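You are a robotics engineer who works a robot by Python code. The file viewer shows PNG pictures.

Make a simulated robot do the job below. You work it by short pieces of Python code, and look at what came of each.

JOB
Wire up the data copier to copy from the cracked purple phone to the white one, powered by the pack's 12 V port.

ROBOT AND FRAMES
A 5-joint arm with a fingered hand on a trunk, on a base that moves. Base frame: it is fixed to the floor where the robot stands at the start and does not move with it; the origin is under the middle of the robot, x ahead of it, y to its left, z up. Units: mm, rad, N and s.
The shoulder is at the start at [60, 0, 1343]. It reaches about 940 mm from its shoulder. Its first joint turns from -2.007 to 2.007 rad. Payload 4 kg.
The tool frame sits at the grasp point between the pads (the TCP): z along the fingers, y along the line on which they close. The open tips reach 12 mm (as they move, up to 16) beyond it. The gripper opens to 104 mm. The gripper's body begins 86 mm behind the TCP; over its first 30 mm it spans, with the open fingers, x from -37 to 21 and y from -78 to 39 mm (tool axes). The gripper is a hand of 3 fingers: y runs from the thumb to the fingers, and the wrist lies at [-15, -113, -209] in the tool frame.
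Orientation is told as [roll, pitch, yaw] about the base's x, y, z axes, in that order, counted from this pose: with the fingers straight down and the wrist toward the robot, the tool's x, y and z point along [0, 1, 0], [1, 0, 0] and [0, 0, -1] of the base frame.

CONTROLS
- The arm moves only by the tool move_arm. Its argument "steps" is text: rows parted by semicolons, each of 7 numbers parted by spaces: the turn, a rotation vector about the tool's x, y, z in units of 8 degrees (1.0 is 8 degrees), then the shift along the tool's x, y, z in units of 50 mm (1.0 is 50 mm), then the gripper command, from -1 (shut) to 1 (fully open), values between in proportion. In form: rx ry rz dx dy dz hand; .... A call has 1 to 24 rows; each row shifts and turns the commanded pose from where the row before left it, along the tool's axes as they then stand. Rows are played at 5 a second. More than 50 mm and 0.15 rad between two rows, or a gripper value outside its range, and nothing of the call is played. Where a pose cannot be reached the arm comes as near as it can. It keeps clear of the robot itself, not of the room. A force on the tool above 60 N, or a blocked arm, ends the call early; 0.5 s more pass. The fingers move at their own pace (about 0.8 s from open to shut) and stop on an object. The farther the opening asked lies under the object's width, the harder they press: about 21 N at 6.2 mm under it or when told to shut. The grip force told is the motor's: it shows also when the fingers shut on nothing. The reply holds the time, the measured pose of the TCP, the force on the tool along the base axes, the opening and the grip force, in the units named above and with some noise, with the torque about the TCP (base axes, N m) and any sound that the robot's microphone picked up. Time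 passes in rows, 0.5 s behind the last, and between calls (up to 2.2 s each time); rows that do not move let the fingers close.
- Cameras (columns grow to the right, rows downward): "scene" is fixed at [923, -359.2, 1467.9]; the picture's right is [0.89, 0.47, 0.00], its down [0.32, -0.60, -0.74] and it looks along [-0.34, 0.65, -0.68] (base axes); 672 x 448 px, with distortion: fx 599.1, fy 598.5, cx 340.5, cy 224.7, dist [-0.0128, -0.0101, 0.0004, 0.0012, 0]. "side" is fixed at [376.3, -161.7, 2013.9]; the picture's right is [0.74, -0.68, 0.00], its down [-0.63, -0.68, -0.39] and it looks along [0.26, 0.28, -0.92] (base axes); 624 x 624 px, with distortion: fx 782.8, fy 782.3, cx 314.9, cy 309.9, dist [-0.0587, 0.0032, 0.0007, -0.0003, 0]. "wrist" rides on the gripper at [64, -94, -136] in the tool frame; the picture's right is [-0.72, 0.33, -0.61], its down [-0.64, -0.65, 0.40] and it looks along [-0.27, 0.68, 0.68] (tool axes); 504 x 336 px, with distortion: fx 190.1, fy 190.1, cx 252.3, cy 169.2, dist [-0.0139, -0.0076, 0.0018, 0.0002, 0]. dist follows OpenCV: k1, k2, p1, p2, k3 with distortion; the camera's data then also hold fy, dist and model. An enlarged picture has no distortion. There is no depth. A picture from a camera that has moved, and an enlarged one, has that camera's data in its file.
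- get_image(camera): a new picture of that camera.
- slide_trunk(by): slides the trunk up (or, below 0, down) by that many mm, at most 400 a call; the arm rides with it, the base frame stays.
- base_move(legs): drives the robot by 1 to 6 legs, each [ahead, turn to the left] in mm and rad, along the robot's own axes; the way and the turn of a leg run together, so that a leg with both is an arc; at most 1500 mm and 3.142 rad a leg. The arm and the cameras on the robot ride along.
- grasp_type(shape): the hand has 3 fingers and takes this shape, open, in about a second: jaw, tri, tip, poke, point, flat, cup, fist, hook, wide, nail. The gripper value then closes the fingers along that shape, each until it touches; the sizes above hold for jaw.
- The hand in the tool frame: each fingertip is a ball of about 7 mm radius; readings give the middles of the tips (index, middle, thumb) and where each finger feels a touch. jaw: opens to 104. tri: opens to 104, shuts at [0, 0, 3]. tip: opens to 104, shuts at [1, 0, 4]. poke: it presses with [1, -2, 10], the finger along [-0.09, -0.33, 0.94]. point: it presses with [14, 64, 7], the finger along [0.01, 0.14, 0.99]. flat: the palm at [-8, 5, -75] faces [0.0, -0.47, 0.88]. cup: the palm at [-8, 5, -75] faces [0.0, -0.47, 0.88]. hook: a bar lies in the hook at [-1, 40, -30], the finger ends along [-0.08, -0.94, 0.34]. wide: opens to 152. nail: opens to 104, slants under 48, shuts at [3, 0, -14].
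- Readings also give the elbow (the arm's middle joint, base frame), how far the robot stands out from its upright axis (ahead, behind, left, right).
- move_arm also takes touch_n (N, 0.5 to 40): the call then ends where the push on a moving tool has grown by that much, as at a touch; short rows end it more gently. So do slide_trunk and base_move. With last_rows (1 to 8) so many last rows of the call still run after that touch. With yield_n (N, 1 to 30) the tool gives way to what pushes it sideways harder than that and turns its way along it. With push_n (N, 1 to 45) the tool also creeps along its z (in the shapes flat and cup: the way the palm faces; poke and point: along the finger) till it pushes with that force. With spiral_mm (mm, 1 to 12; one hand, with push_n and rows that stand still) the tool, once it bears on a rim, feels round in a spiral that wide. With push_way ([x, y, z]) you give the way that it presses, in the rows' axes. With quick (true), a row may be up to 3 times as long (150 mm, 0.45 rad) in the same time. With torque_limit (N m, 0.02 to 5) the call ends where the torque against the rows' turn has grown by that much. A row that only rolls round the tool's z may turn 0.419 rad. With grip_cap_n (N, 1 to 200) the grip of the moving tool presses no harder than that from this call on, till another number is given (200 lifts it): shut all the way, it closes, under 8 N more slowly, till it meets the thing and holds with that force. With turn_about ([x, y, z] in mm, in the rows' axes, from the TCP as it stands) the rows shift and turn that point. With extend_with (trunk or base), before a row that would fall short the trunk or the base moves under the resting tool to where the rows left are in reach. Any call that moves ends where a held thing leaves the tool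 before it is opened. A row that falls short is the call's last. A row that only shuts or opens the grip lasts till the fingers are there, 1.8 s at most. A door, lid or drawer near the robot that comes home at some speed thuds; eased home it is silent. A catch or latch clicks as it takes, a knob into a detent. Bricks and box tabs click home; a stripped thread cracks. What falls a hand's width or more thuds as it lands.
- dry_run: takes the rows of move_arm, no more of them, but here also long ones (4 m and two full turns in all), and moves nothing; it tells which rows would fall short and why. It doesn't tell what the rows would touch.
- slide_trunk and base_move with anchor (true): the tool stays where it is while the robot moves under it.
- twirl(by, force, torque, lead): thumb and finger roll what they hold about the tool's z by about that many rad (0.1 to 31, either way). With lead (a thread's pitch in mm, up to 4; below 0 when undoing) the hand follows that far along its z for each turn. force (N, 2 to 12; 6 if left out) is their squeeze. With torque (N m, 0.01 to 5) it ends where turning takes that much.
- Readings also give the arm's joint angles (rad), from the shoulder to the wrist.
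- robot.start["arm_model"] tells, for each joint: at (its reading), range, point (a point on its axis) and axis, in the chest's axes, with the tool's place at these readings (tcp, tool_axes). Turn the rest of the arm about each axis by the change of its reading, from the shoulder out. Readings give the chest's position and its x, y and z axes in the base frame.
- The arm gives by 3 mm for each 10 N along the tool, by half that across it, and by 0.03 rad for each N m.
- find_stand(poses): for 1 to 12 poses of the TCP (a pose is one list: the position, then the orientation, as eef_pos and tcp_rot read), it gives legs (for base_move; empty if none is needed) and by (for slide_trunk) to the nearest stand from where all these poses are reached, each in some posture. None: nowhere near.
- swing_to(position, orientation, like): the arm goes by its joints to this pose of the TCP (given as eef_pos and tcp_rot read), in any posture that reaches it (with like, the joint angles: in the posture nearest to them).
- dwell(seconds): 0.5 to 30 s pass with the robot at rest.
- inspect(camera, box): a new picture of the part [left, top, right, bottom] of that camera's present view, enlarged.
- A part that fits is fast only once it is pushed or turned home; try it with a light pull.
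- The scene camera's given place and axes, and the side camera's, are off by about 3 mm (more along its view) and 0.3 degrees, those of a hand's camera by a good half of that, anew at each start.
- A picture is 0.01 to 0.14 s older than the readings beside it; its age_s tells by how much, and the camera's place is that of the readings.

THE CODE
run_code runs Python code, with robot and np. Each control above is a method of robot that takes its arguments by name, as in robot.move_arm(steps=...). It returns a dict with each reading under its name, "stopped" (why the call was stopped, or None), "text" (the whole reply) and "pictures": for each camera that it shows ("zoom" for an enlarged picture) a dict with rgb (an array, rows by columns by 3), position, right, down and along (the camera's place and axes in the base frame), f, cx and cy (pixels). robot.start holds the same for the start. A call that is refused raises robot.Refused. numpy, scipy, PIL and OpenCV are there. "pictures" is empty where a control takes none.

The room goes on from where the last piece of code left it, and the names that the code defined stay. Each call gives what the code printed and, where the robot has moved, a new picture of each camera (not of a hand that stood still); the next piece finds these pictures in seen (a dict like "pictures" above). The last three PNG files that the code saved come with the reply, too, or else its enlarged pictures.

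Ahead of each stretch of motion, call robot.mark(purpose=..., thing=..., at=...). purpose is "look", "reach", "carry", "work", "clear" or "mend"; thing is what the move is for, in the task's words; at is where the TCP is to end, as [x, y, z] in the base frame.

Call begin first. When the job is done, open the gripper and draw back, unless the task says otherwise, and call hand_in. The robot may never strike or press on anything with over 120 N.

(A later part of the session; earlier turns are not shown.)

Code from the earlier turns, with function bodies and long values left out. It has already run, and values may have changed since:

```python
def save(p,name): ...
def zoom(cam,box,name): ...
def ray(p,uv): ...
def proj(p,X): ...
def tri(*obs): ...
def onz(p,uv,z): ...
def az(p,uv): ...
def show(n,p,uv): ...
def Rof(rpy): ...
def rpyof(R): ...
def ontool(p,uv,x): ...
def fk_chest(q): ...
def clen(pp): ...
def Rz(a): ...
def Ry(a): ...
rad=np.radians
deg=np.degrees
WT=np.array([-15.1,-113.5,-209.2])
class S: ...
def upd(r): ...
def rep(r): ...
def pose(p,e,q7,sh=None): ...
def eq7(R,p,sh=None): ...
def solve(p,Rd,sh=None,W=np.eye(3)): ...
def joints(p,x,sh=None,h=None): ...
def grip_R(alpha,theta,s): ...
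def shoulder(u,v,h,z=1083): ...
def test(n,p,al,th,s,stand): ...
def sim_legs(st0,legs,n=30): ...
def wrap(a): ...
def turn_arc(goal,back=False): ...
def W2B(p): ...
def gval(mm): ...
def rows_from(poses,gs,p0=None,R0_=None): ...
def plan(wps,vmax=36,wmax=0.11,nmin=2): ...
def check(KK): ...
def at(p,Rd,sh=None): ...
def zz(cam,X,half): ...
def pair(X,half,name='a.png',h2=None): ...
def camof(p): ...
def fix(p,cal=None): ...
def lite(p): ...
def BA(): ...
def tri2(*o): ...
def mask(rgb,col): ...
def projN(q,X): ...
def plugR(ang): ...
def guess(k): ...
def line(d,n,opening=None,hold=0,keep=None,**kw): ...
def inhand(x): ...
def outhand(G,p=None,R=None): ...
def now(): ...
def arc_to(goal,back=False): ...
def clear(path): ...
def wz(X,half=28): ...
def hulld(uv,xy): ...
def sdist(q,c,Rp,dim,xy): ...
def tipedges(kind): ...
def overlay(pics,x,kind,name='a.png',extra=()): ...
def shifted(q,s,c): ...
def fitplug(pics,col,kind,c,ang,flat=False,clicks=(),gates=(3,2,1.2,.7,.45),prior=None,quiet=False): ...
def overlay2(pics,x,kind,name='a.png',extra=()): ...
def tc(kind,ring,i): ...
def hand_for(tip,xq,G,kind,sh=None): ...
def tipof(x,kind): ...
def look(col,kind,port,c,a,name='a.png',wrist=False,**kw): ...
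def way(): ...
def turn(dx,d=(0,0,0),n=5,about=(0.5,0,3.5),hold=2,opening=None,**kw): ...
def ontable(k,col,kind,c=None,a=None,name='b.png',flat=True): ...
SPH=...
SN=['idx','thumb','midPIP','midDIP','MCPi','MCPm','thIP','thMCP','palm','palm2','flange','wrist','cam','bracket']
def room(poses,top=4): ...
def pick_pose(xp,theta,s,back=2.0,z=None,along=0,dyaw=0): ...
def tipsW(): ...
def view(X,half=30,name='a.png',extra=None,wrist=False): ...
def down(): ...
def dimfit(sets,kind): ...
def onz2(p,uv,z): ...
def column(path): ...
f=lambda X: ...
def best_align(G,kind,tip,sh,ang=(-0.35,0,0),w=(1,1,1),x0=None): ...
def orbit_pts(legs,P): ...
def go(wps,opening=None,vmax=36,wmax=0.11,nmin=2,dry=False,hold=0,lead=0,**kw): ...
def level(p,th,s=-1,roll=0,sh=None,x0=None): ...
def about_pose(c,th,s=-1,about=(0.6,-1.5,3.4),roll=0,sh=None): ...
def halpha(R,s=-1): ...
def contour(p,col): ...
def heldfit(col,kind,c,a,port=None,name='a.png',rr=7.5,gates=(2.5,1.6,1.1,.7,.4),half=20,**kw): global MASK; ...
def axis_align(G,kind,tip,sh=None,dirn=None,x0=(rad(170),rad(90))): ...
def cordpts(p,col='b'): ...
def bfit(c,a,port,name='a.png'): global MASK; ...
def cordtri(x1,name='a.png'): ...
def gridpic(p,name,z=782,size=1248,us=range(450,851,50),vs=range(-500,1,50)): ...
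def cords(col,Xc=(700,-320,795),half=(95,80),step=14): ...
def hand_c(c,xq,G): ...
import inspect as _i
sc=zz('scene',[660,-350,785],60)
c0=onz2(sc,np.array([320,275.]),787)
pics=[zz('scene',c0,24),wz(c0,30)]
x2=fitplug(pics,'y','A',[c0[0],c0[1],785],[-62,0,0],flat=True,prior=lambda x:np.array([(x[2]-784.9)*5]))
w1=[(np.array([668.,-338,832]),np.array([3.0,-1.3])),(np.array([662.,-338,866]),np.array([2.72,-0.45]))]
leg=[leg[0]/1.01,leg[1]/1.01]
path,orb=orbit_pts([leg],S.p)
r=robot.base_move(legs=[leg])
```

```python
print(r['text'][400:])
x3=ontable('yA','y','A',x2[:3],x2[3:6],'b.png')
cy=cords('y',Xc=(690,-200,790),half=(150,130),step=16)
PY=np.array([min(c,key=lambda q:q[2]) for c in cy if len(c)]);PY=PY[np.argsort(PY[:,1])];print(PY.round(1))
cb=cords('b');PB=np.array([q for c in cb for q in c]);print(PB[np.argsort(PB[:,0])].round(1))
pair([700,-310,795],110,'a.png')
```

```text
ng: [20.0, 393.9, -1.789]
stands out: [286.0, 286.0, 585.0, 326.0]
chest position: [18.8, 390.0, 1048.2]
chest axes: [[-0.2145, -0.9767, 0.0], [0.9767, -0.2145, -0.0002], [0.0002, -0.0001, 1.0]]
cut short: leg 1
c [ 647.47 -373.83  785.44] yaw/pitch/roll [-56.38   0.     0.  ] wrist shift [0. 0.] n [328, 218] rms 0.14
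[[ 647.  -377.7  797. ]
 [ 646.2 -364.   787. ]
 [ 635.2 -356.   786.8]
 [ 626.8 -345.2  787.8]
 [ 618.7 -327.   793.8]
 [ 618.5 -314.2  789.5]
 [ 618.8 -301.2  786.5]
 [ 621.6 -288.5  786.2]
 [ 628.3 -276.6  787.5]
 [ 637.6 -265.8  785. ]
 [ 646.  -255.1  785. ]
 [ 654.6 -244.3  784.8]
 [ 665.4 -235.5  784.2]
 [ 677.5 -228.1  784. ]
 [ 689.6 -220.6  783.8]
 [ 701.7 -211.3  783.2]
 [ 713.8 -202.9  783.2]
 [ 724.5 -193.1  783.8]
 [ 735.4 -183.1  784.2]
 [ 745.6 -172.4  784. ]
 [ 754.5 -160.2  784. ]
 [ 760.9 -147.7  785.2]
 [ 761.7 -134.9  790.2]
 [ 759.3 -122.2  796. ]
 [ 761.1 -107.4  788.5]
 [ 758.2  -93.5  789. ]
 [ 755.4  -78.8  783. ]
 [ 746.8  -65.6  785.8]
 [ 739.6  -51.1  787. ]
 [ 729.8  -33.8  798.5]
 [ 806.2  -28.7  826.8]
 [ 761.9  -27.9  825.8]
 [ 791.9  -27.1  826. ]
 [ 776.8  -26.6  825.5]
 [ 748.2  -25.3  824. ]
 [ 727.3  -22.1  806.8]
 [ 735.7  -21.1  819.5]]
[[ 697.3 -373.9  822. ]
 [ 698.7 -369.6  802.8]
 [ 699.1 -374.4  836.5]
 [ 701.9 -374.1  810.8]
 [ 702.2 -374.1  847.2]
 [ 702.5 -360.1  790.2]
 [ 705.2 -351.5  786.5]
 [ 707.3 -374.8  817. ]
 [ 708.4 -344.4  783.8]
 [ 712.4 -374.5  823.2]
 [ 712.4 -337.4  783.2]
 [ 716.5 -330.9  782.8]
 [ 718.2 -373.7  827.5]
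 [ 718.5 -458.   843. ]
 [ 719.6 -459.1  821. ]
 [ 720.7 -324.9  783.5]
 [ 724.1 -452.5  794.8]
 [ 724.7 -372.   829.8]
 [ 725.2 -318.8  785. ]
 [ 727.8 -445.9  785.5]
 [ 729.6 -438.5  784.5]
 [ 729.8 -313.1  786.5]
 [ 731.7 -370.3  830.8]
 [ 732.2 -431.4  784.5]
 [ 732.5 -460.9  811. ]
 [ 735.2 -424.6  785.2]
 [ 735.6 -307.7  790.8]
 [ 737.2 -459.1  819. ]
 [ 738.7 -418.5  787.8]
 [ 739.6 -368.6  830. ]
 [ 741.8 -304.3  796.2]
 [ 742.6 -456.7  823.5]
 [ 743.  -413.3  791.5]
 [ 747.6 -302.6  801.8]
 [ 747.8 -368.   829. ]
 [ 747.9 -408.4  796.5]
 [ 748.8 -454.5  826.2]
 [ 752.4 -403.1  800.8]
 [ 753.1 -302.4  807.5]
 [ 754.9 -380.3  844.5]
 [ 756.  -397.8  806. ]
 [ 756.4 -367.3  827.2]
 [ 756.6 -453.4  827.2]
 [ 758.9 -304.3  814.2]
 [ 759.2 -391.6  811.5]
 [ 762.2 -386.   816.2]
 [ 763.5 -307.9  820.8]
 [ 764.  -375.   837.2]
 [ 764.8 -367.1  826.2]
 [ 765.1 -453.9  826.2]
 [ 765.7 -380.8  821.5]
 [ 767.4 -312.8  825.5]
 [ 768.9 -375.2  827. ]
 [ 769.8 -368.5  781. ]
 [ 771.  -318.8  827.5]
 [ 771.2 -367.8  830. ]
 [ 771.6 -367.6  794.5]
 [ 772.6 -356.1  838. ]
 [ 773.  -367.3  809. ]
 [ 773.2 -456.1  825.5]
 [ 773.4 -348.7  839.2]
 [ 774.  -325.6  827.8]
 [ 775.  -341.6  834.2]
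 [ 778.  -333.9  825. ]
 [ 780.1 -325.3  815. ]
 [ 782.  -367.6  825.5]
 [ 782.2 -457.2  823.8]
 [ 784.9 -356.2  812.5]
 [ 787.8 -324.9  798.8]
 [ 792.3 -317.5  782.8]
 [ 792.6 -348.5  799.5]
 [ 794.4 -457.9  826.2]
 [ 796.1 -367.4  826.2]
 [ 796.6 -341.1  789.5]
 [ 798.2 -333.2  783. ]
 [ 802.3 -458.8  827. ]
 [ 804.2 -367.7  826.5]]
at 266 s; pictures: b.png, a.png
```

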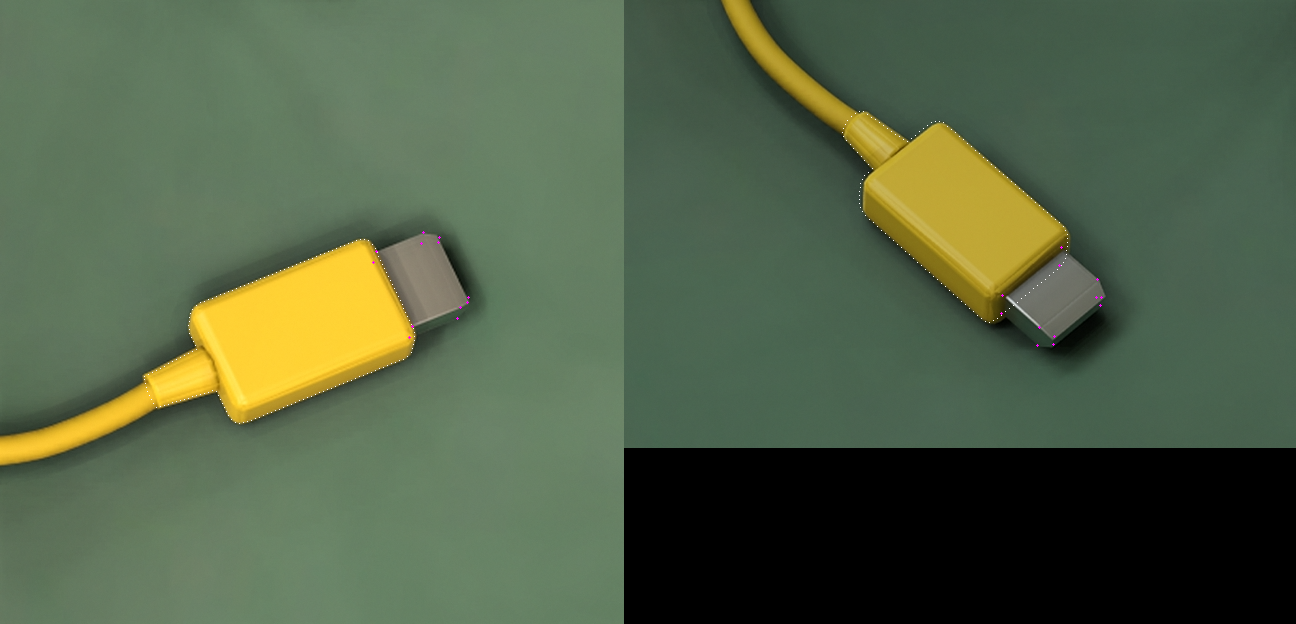

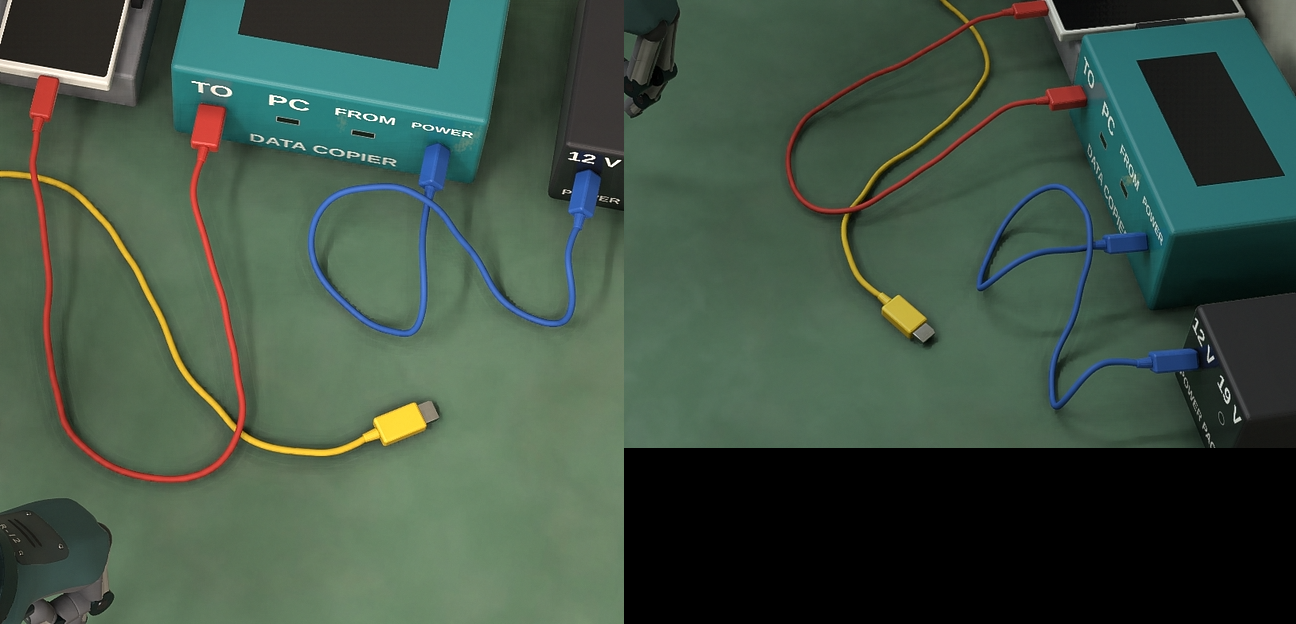

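```python
from scipy.optimize import minimize
from scipy.interpolate import splprep,splev
cp=np.array([[761,-135],[754.5,-160],[735.4,-183],[713.8,-203],[689.6,-220.6],[665.4,-235.5],[646,-255],[628.3,-276],[620.5,-289],[618.6,-314],[625,-337],[634.8,-354.5]])
tck,_=splprep(cp.T,s=1.0);uu=np.linspace(0,1,400);C_=np.array(splev(uu,tck)).T;ss=np.r_[0,np.cumsum(np.linalg.norm(np.diff(C_,axis=0),axis=1))]
N=22;l=ss[-1]/N;nod=np.array([np.interp(np.arange(N+1)*l,ss,C_[:,k]) for k in (0,1)]).T
th0=np.r_[np.unwrap(np.arctan2(*np.diff(nod,axis=0).T[::-1])),rad(-56.4)]
PL=np.array([[11,6],[11,-6],[35,6],[35,-6]],float)
def simpush(path,Lg,mp,rest=1.0,al0=3.5):
    EI=Lg**3;k0=np.diff(th0)*rest;th=th0.copy();out=[]
    def geo(t):
        X=nod[0]+np.cumsum(l*np.c_[np.cos(t[:-1]),np.sin(t[:-1])],0);R=np.array([[np.cos(t[-1]),-np.sin(t[-1])],[np.sin(t[-1]),np.cos(t[-1])]])
        return X,R
    wts=np.r_[np.full(N,l),np.full(4,mp/4)]
    for d in path:
        X,R=geo(th);P0=np.r_[X,X[-1]+PL@R.T]
        if not out: B0=X[-1]+R@[23+al0,-15.5]
        def E(t):
            X,R=geo(t);P=np.r_[X,X[-1]+PL@R.T];D=P-P0;nr=np.sqrt((D**2).sum(1)+.0025)
            b=np.array([23+al0-7*(t[-1]-th0[-1]),-15.5]);B=X[-1]+R@b;e=B-(B0+d);kk=np.diff(t)-k0;K=2000.
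            v=(wts*nr).sum()+EI/l/2*(kk**2).sum()+K/2*e@e
            F=np.r_[wts[:,None]*D/nr[:,None],[K*e]];Fs=np.cumsum(F[::-1],0)[::-1][:N]
            g=np.r_[l*(-np.sin(t[:-1])*Fs[:,0]+np.cos(t[:-1])*Fs[:,1]),0.]
            arm=np.r_[PL@R.T,[R@b]];g[-1]=(arm[:,0]*F[N:,1]-arm[:,1]*F[N:,0]).sum()-7*K*e@R[:,0]
            g[1:]+=EI/l*kk;g[:-1]-=EI/l*kk
            return v/1e3,g/1e3
        th=minimize(E,th,jac=True,method='BFGS',options=dict(maxiter=600)).x
        X,R=geo(th);B=X[-1]+R@[23+al0-7*(th[-1]-th0[-1]),-15.5];Fb=R.T@(B0+d-B)
        out.append([*(X[-1]+R@[23,0]),deg(th[-1]),deg(np.arctan2(Fb[0],Fb[1]))])
    return np.array(out)
def arcp(a0,a1,L,n=16):
    a=rad(np.linspace(a0,a1,n));return np.cumsum(np.c_[np.cos(a),np.sin(a)]*L/n,0)
for a0,a1 in [(20,55),(34,76),(40,50)]:
    for Lg,mp,rest in [(64,100,1),(64,330,1),(110,100,1),(110,330,0.5),(160,100,1)]:
        o=simpush(arcp(a0,a1,56),Lg,mp,rest);print((a0,a1),(Lg,mp,rest),'alpha',o[3::4,2].round(),'fric angle',o[3::4,3].round(),'end',o[-1,:2].round())
```

```text
(20, 55) (64, 100, 1) alpha [-42. -30. -17.  -5.] fric angle [30. 15. 11. 10.] end [ 684. -337.]
(20, 55) (64, 330, 1) alpha [-41. -29. -17.  -5.] fric angle [24. 19. 17. 17.] end [ 684. -337.]
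(20, 55) (110, 100, 1) alpha [-44. -34. -24. -14.] fric angle [-10. -13. -11.  -9.] end [ 686. -337.]
(20, 55) (110, 330, 0.5) alpha [-45. -36. -27. -20.] fric angle [-8. -5. -4. -4.] end [ 686. -338.]
(20, 55) (160, 100, 1) alpha [-46. -36. -26. -17.] fric angle [-19. -18. -13.  -7.] end [ 686. -338.]
(34, 76) (64, 100, 1) alpha [-40. -26. -13.  -2.] fric angle [-29. -23. -19. -15.] end [ 672. -325.]
(34, 76) (64, 330, 1) alpha [-39. -26. -15.  -5.] fric angle [-14.  -9.  -7.  -6.] end [ 672. -326.]
(34, 76) (110, 100, 1) alpha [-44. -33. -24. -15.] fric angle [-32. -28. -24. -20.] end [ 673. -326.]
(34, 76) (110, 330, 0.5) alpha [-45. -36. -29. -22.] fric angle [-21. -19. -18. -18.] end [ 674. -327.]
(34, 76) (160, 100, 1) alpha [-45. -35. -26. -18.] fric angle [-32. -26. -19. -13.] end [ 674. -327.]
(40, 50) (64, 100, 1) alpha [-39. -25. -13.  -3.] fric angle [-30. -10.   5.  18.] end [ 680. -331.]
(40, 50) (64, 330, 1) alpha [-39. -25. -13.  -2.] fric angle [-15.   3.  16.  26.] end [ 680. -331.]
(40, 50) (110, 100, 1) alpha [-43. -33. -23. -13.] fric angle [-31. -21. -12.  -3.] end [ 681. -331.]
(40, 50) (110, 330, 0.5) alpha [-45. -35. -27. -19.] fric angle [-21. -12.  -5.   2.] end [ 682. -332.]
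(40, 50) (160, 100, 1) alpha [-45. -35. -25. -16.] fric angle [-32. -22. -11.  -2.] end [ 682. -332.]
at 266 s; pictures: none, as the robot has not moved
```

```python
pc=np.array([647.7,-373.7]);al=rad(-56.4);pv=np.array([np.cos(al),np.sin(al)]);nv=np.array([-pv[1],pv[0]])
I0=pc+3.5*pv-19*nv;IDX=(1,22.6,4.4);print(I0)
pA,xA,RA=about_pose([*I0,791.0],50,-1,about=IDX);print(pA,xA,halpha(RA),pA+RA@[0,-24,3])
wps=[(np.array([560.,-290,862]),np.array([2.33,0.55])),(pA+[-8,6,32],xA+[0.01,-0.03]),(pA,xA)]
go(wps,opening=30,wmax=.13,dry=True)
robot.mark(purpose='reach',thing='yellow wide plug',at=W2B(pA))
r=go(wps,opening=30,wmax=.13)
print(tipsW())
view([645,-368,788],36,'a.png',wrist=True)
```

```text
[ 633.81 -387.13]
[ 635.26 -364.22  793.06] [2.11 1.1 ] -13.68403562179259 [ 643.17 -341.45  791.13]
rows 15 qmin [-1.41  0.51  1.41 -0.38 -0.4 ] qmax [-1.36  1.08  1.87  0.32  1.1 ] Dmax 577 ok
15 every row is in reach
fingertips at the last pose, as now bent (base frame): [[742.0, 59.0, 790.0], [688.0, 72.0, 816.0], [718.0, 113.0, 791.0]]
   room [(2.1, ('idx', 'table')), (2.1, ('thumb', 'table')), (11.9, ('midPIP', 'table')), (12.6, ('thIP', 'table'))]
rows 15 qmin [-1.41  0.51  1.41 -0.38 -0.4 ] qmax [-1.36  1.08  1.87  0.32  1.1 ] Dmax 577 ok
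t 269.4 stop None | p [ 635.93 -362.99  792.6 ] F [-0.47  0.72 -0.2 ] open 30.9 grip 0.1 tips [-0.3, 22.9, 4.0] [-0.3, -22.9, 3.5]
   base [ 246.76  303.12 1048.2 ] -138.78 q [-1.41  1.08  0.    1.41  0.   -0.38  1.11] {"joints allow a turn about the tool's z of": [0.0, 0.0]}
   miss [ 0.68  1.23 -0.46] [ 0.2  -0.13 -0.13]
[array([ 633.26, -385.9 ,  789.71]), array([ 643.82, -341.34,  790.22])]
at 269 s; pictures: scene, wrist, side, a.png
```

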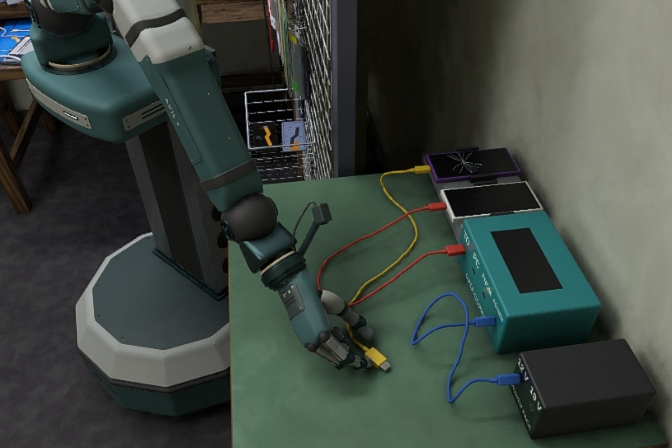

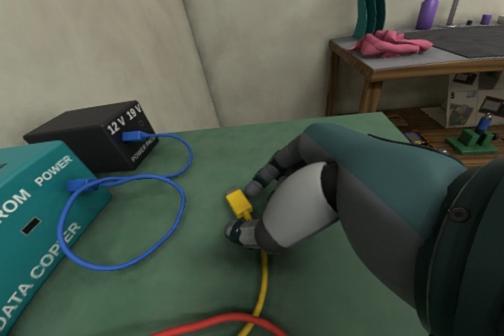

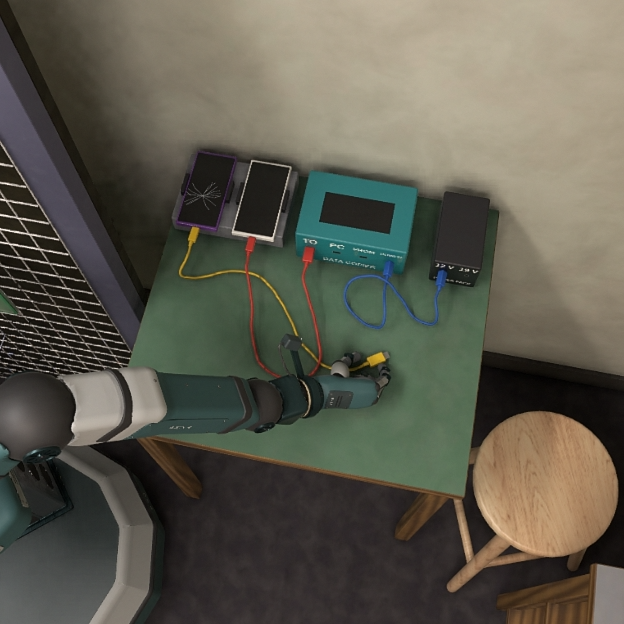

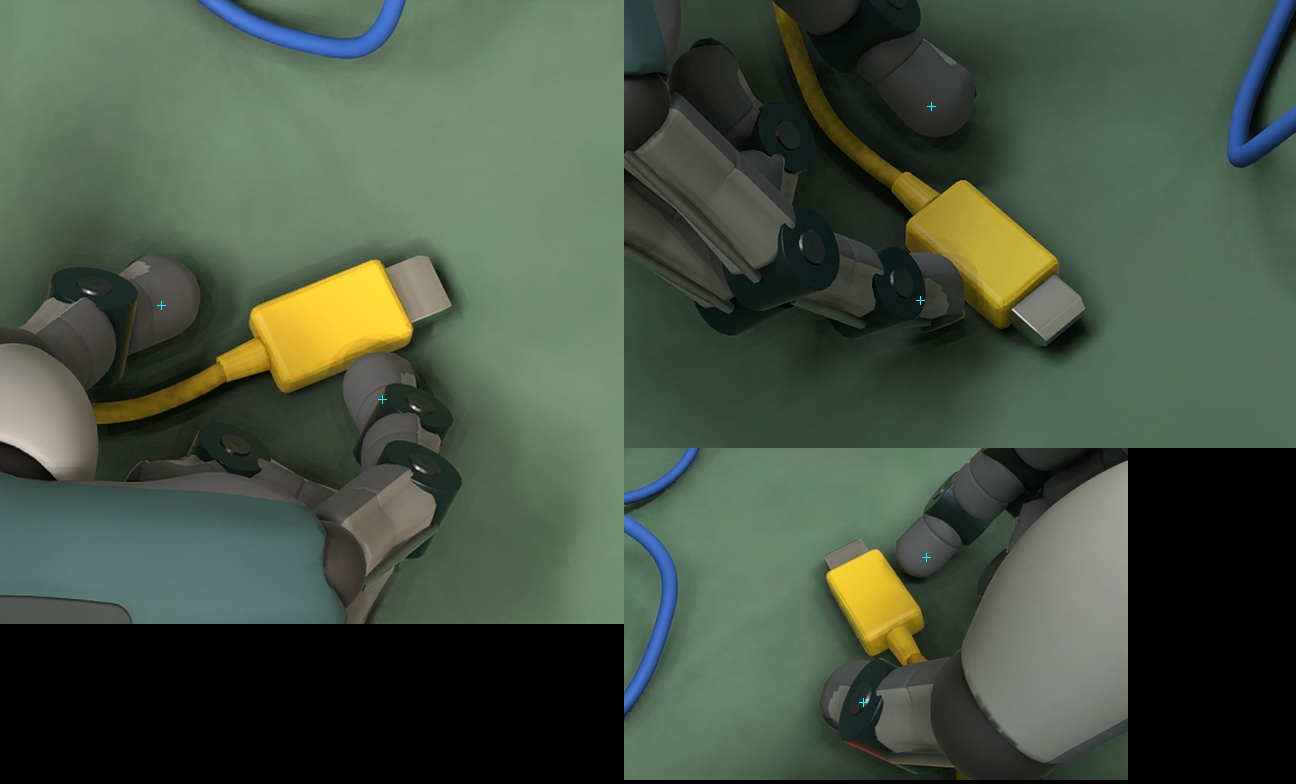

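```python
ar=arcp(24,56,52,n=4);wps=[]
for d in ar:
    p_,x_,R_=about_pose([*(I0+d+[-0.5,0.5]),790.5],50,-1,about=IDX);wps.append((p_,x_))
print(wps[-1],halpha(R_))
robot.mark(purpose='work',thing='yellow wide plug (sweep it round to point at the copier)',at=W2B(wps[-1][0]))
r=go(wps,vmax=8,touch_n=5)
print(tipsW())
pics=view(np.mean(tipsW(),0),36,'a.png',wrist=True)
```

```text
(array([ 672.26, -330.97,  792.56]), array([2.11, 1.1 ])) -10.001481244151229
rows 8 qmin [-1.47  1.07  1.4  -0.39  1.1 ] qmax [-1.41  1.08  1.43 -0.38  1.11] Dmax 579 ok
t 271.8 stop None | p [ 672.93 -331.99  792.2 ] F [ 0.36 -0.02  0.1 ] open 30.9 grip 0.1 tips [-0.3, 22.9, 4.0] [-0.3, -22.9, 3.5]
   base [ 246.84  303.06 1048.2 ] -138.79 q [-1.47  1.07  0.    1.43  0.   -0.39  1.1 ] {"joints allow a turn about the tool's z of": [0.0, 0.0]}
   miss [ 0.67 -1.02 -0.36] [-0.23  0.02 -0.03]
[array([ 671.77, -355.05,  789.49]), array([ 679.37, -309.88,  789.63])]
at 272 s; pictures: scene, wrist, side, a.png
```

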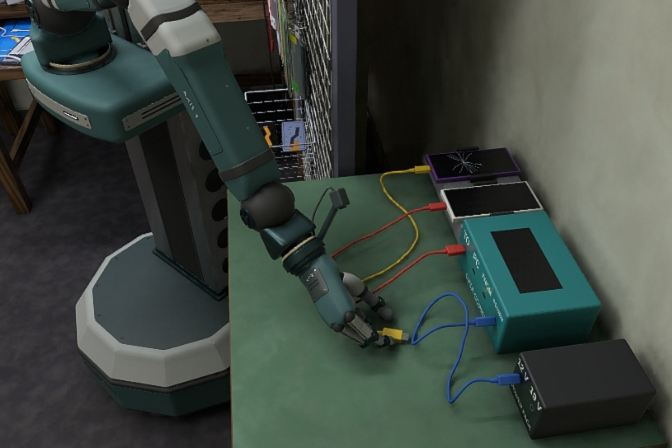

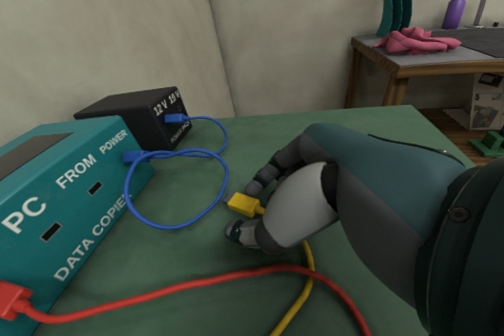

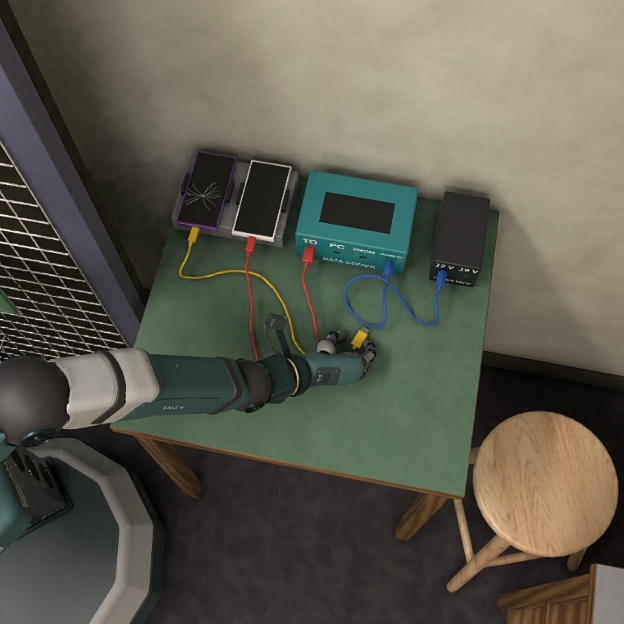

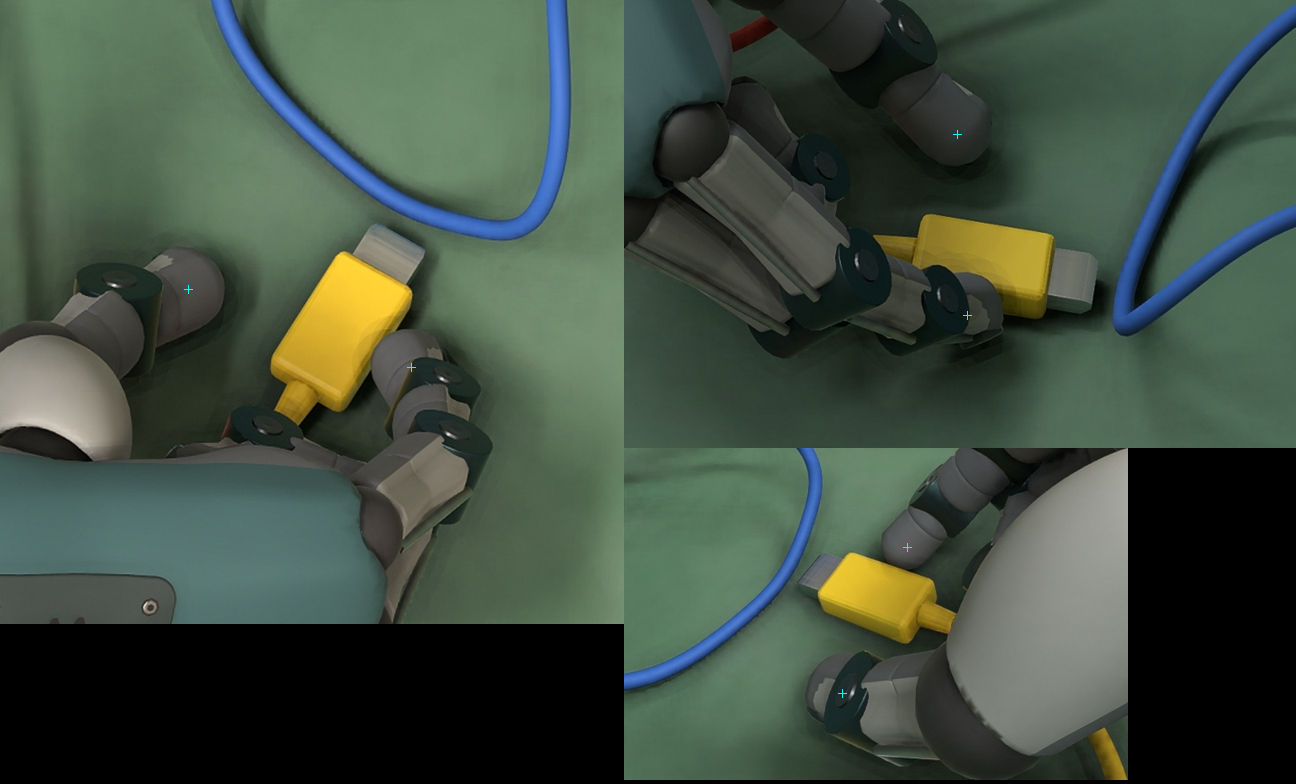

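```python
x4=heldfit('y','A',[677,-340,785],[-21,0,0],flat=True,rr=3)
print(r['text'][-600:])
```

```text
c [ 678.06 -340.46  785.05] yaw/pitch/roll [-21.  -0.  -0.] wrist shift [-0.03 -0.86] n [300, 265, 252] rms 0.14
balls in plug [array([ -0.64, -15.88,   4.44]), array([-9.73, 29.02,  4.58])] hand alpha -10.0
ot: [0.873, -0.004, -1.111]
contact_force: [0.3, 0.2, 0.1]
torque: [-0.03, 0.0, 0.0]
opening: 30.9
grip_force: 0.1
shape: tip
fingertips: [[-0.3, 22.9, 4.0], [-8.7, -4.2, -47.8], [-0.3, -22.9, 3.5]]
joint angles: [-1.47, 1.072, 0.0, 1.429, 0.0, -0.393, 1.101]
elbow: [304.9, 230.7, 1176.1]
joints allow a turn about the tool's z of: [0.0, 0.0]
trunk travel left (down, up): [-560.0, 430.0]
robot x, y, heading: [20.1, 394.2, -1.789]
stands out: [286.0, 286.0, 786.0, 326.0]
chest position: [19.0, 390.4, 1048.2]
chest axes: [[-0.2149, -0.9766, 0.0001], [0.9766, -0.2149, -0.0003], [0.0003, 0.0, 1.0]]
at 272 s; pictures: a.png
```

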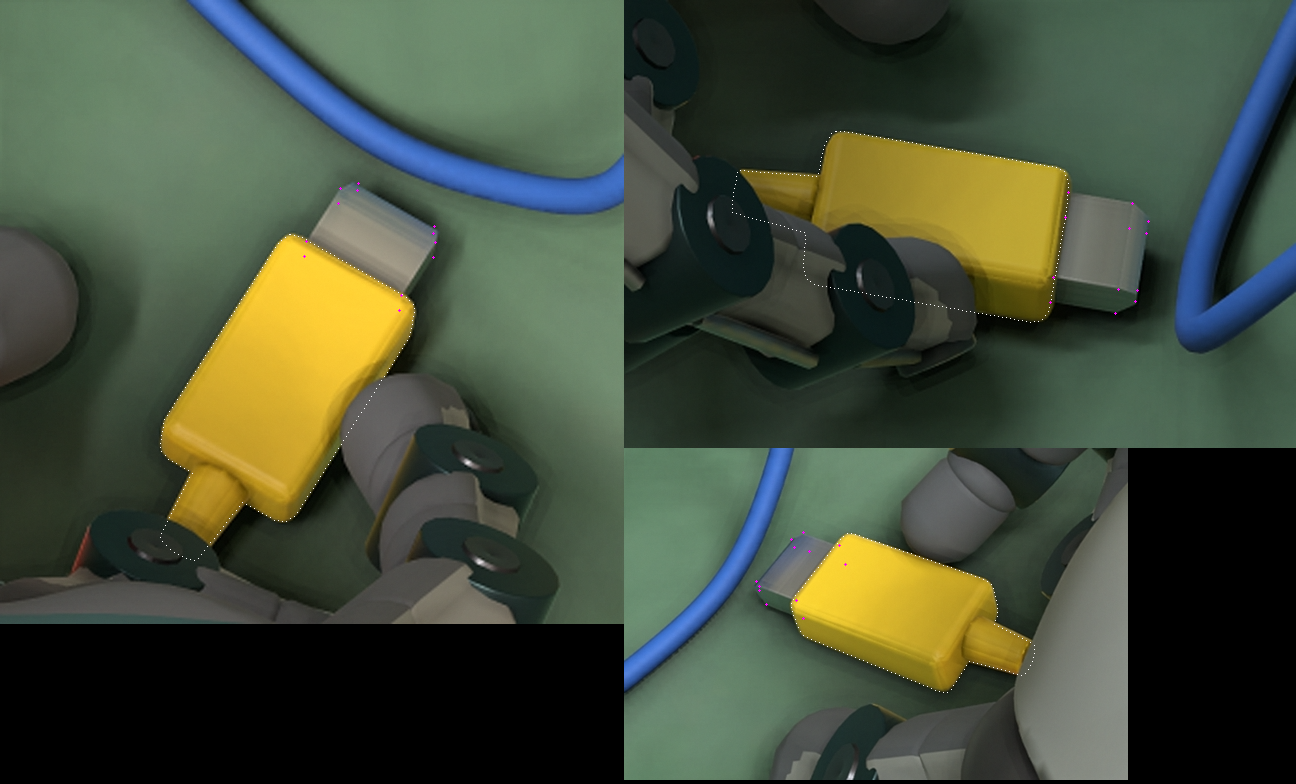

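```python
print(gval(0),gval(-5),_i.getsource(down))
robot.mark(purpose='reach',thing='yellow wide plug',at=W2B(S.p+[-0.5,6,-1]))
r=turn((0,0),d=(-0.5,6,-0.6),n=2,hold=3,push_n=2.5,push_way=down());print(tipsW())
S.g=-1.0
r=turn((0,0),n=1,hold=8,push_n=2.5,push_way=down(),grip_cap_n=2.5);print(tipsW())
x5=heldfit('y','A',np.mean(tipsW(),0)+[3,0,-4],[-12,0,0],rr=5)
```

```text
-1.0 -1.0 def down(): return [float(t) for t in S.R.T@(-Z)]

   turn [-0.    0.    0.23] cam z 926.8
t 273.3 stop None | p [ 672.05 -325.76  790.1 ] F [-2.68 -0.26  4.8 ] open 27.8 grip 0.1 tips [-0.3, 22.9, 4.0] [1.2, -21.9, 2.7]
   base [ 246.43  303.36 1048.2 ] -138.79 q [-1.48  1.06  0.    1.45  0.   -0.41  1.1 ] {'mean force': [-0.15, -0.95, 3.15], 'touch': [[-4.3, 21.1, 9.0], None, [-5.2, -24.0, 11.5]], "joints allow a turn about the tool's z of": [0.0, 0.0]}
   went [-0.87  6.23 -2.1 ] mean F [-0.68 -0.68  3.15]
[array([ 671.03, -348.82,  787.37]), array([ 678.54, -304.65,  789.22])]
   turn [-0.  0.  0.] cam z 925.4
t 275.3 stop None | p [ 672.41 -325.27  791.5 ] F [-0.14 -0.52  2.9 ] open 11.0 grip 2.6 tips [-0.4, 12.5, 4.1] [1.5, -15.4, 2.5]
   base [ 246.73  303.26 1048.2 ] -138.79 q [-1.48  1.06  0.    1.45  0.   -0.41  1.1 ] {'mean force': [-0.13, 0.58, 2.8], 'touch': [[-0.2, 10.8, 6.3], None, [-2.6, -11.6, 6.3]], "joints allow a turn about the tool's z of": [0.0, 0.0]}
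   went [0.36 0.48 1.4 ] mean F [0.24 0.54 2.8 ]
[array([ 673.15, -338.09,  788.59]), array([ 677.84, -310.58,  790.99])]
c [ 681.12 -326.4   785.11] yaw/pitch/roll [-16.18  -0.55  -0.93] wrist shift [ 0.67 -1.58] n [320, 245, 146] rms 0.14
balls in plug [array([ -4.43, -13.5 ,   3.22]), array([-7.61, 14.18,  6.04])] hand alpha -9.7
at 275 s; pictures: scene, wrist, side, a.png
```

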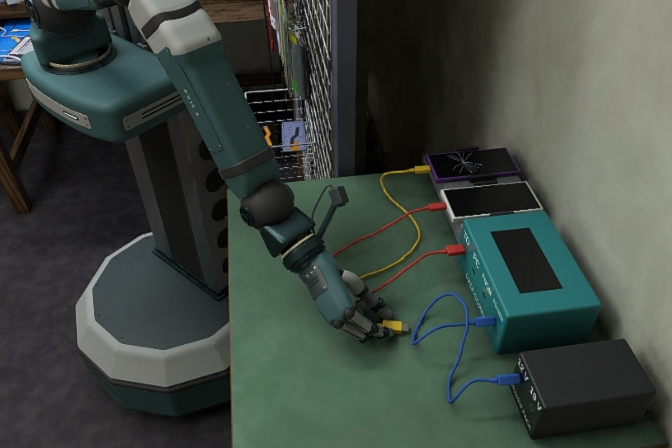

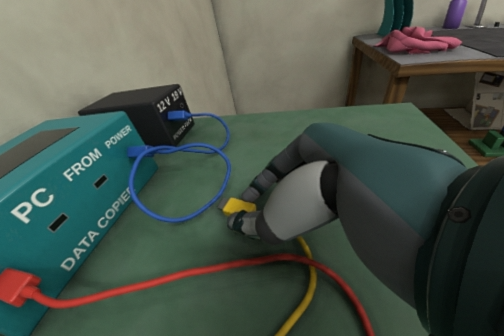

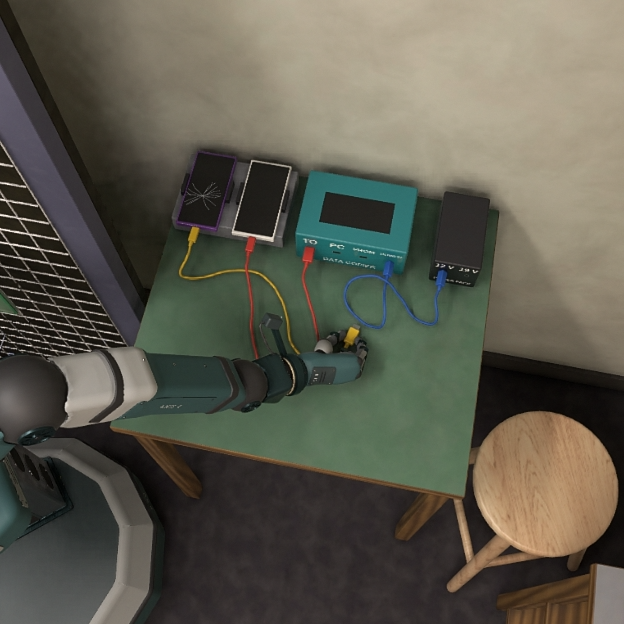

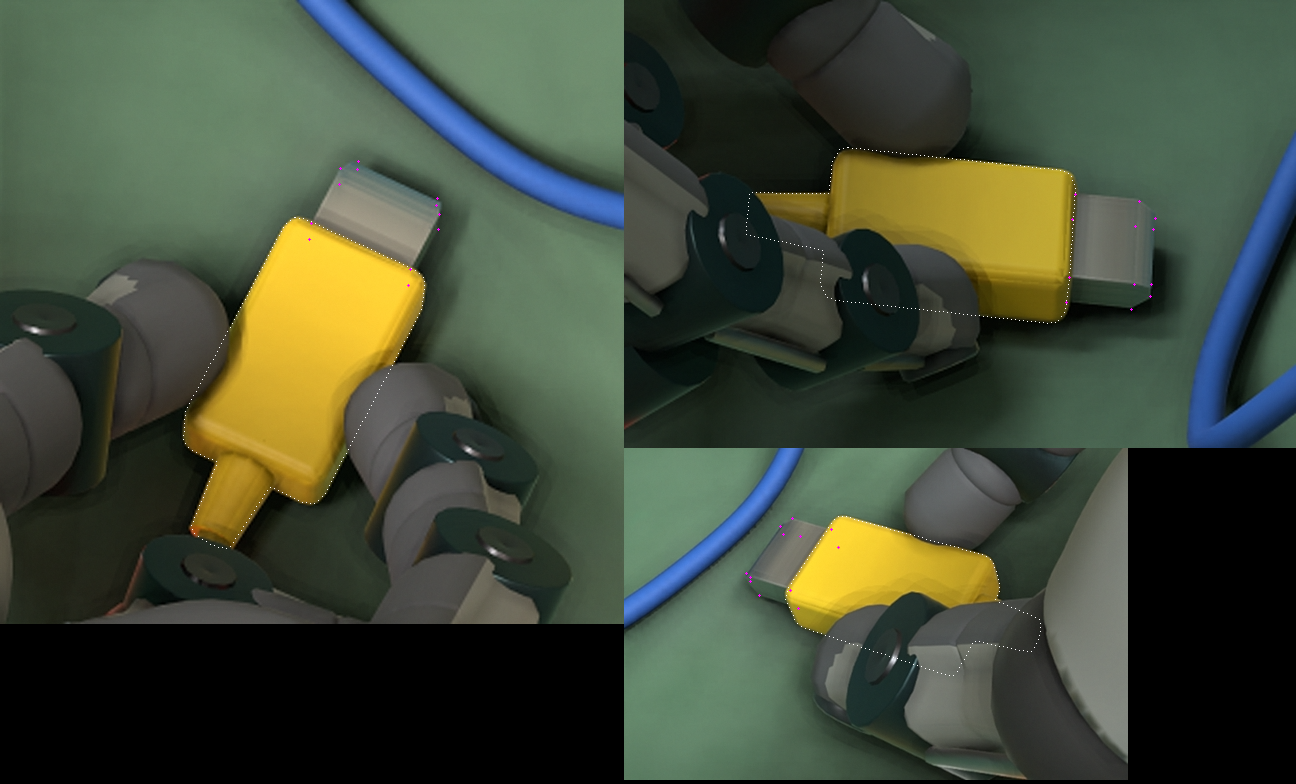

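```python
G=inhand(x5);xq=np.array(eq7(S.R,S.p));c=x5[:3]
wps=[(hand_c(c+[4,0,7],xq,G)[0],xq),(hand_c(c+[22,-2.5,10.5],xq,G)[0],xq),(hand_c(c+[38,-5,9.5],xq,G)[0],xq),(hand_c([725.3,-332.1,c[2]+6],xq,G)[0],xq)]
robot.mark(purpose='carry',thing='yellow wide plug',at=W2B(wps[-1][0]))
r=go(wps,vmax=9,grip_cap_n=2.5)
c_,a_=outhand(G);print(c_,a_,tipsW())
view(c_,36,'b.png',wrist=True)
x6=heldfit('y','A',c_,a_,rr=5)
```

```text
rows 8 qmin [-1.52  1.05  1.29 -0.4   1.1 ] qmax [-1.48  1.12  1.45 -0.31  1.1 ] Dmax 599 ok
t 277.3 stop None | p [ 716.43 -331.61  796.1 ] F [-0.72  0.03  0.5 ] open 10.3 grip 2.5 tips [0.1, 13.8, 3.7] [1.5, -15.4, 2.5]
   base [ 246.92  303.   1048.2 ] -138.79 q [-1.52  1.13  0.    1.29  0.   -0.31  1.09] {'touch': [[-0.3, 8.6, 5.1], None, [-0.5, -8.7, 3.3]], "joints allow a turn about the tool's z of": [0.0, 0.0]}
   miss [-0.13 -0.27 -1.4 ] [-0.22  0.21  0.09]
[ 725.15 -332.38  789.68] [np.float64(-13.71605814654349), np.float64(-0.6943450872391295), np.float64(-1.1774220459093245)] [array([ 717.56, -345.68,  793.88]), array([ 721.22, -316.7 ,  795.52])]
c [ 724.78 -332.51  789.49] yaw/pitch/roll [-11.87  -0.49  -2.46] wrist shift [ 1.74 -1.03] n [301, 161, 132] rms 0.13
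balls in plug [array([ -4.4 , -14.55,   3.73]), array([-6.79, 14.47,  6.6 ])] hand alpha -7.2
at 277 s; pictures: scene, wrist, side, b.png, a.png
```

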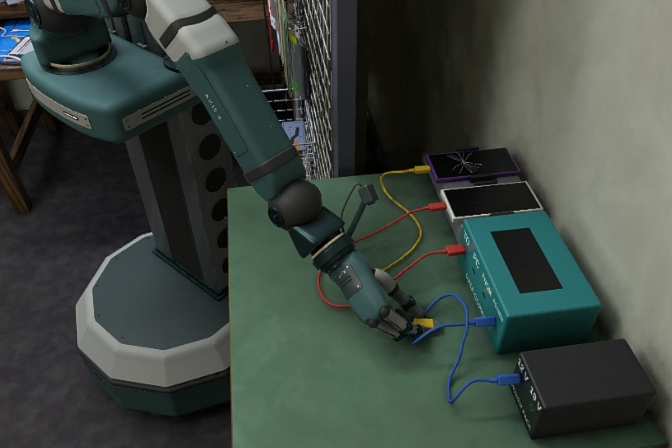

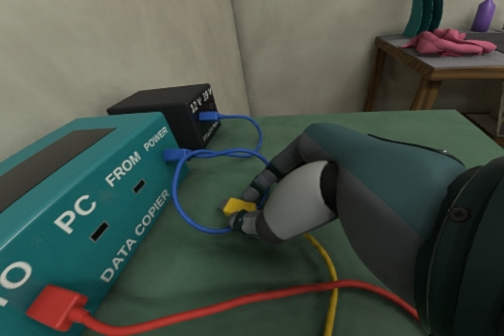

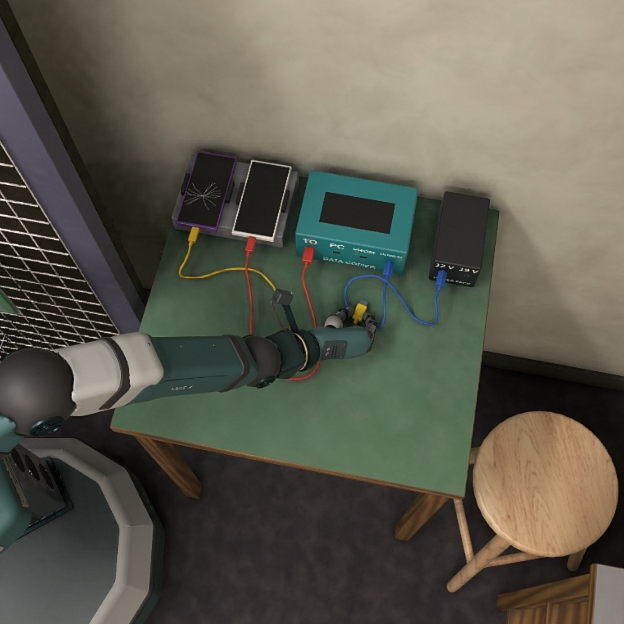

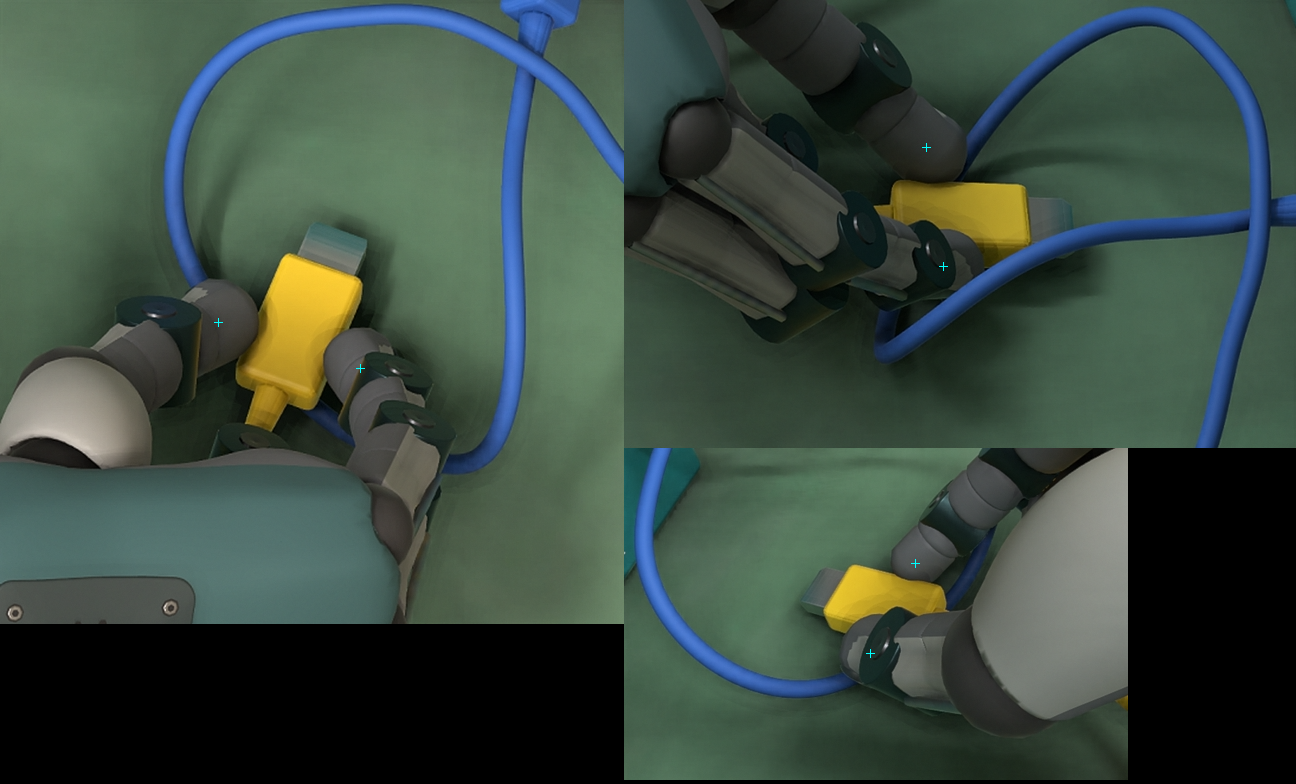

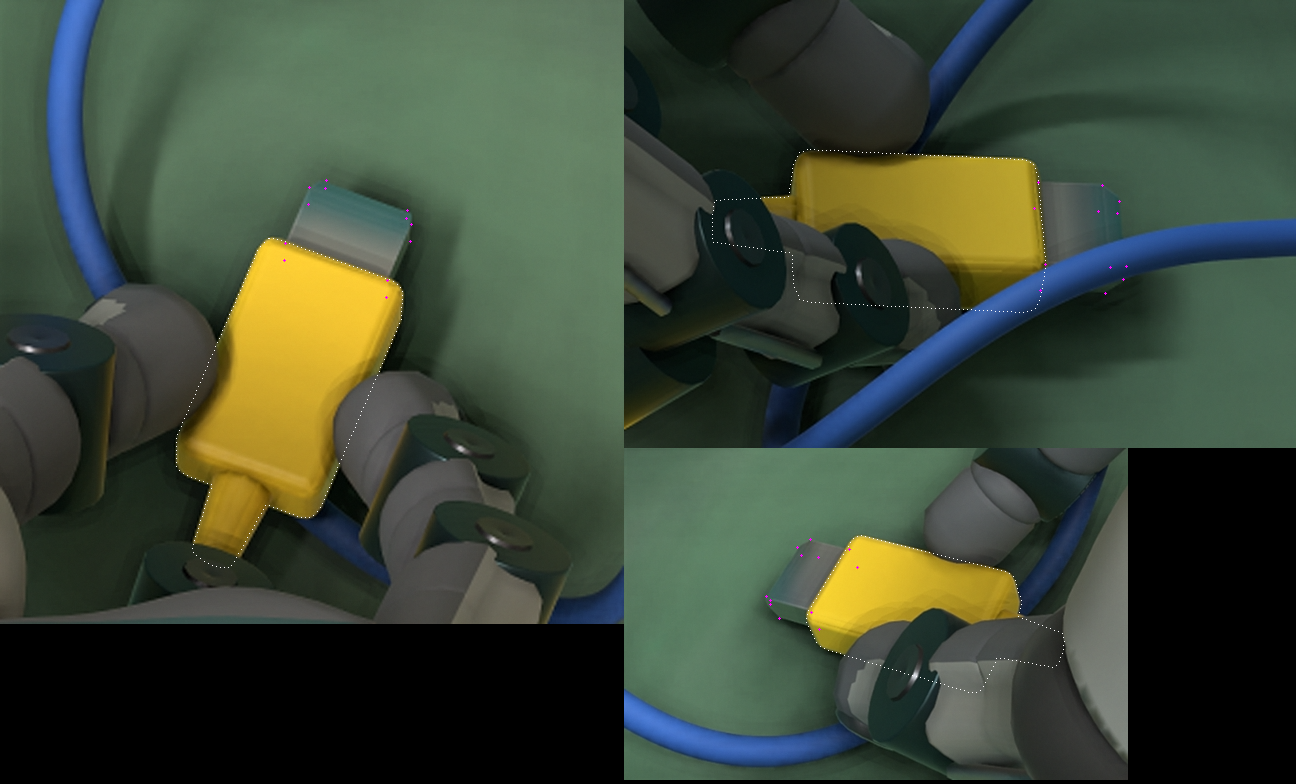

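```python
robot.mark(purpose='work',thing='yellow wide plug (seat it deeper in the pinch)',at=W2B(S.p+[0,0,-6]))
r=turn((0,0),d=(0,0,-2),n=2,hold=6,push_n=6,push_way=down(),grip_cap_n=1.8);print(tipsW())
x7=heldfit('y','A',x6[:3]+[0,0,-2.5],[-11,-6,0],rr=5)
```

```text
turn [0. 0. 0.] cam z 929.2
t 279.1 stop None | p [ 717.5  -331.16  791.6 ] F [-0.14  0.48  5.8 ] open 11.7 grip 1.7 tips [-0.6, 12.9, 4.2] [1.6, -13.7, 2.4]
   base [ 246.76  304.98 1046.9 ] -138.79 q [-1.52  1.14  0.    1.28  0.   -0.32  1.1 ] {'mean force': [-0.31, 0.42, 4.18], 'touch': [[-1.2, 11.4, 7.5], None, [1.0, -9.6, 2.9]], "joints allow a turn about the tool's z of": [0.0, 0.0]}
   went [ 1.08  0.45 -4.5 ] mean F [-0.    0.52  4.18]
[array([ 718.7 , -344.34,  788.54]), array([ 722.06, -317.93,  791.17])]
c [ 725.89 -331.9   787.8 ] yaw/pitch/roll [-10.98  -4.88   4.18] wrist shift [ 0.58 -2.14] n [314, 188, 163] rms 0.13
balls in plug [array([ -4.74, -13.53,   1.33]), array([-6.69, 13.15,  1.86])] hand alpha -7.2
at 280 s; pictures: scene, wrist, side, a.png
```

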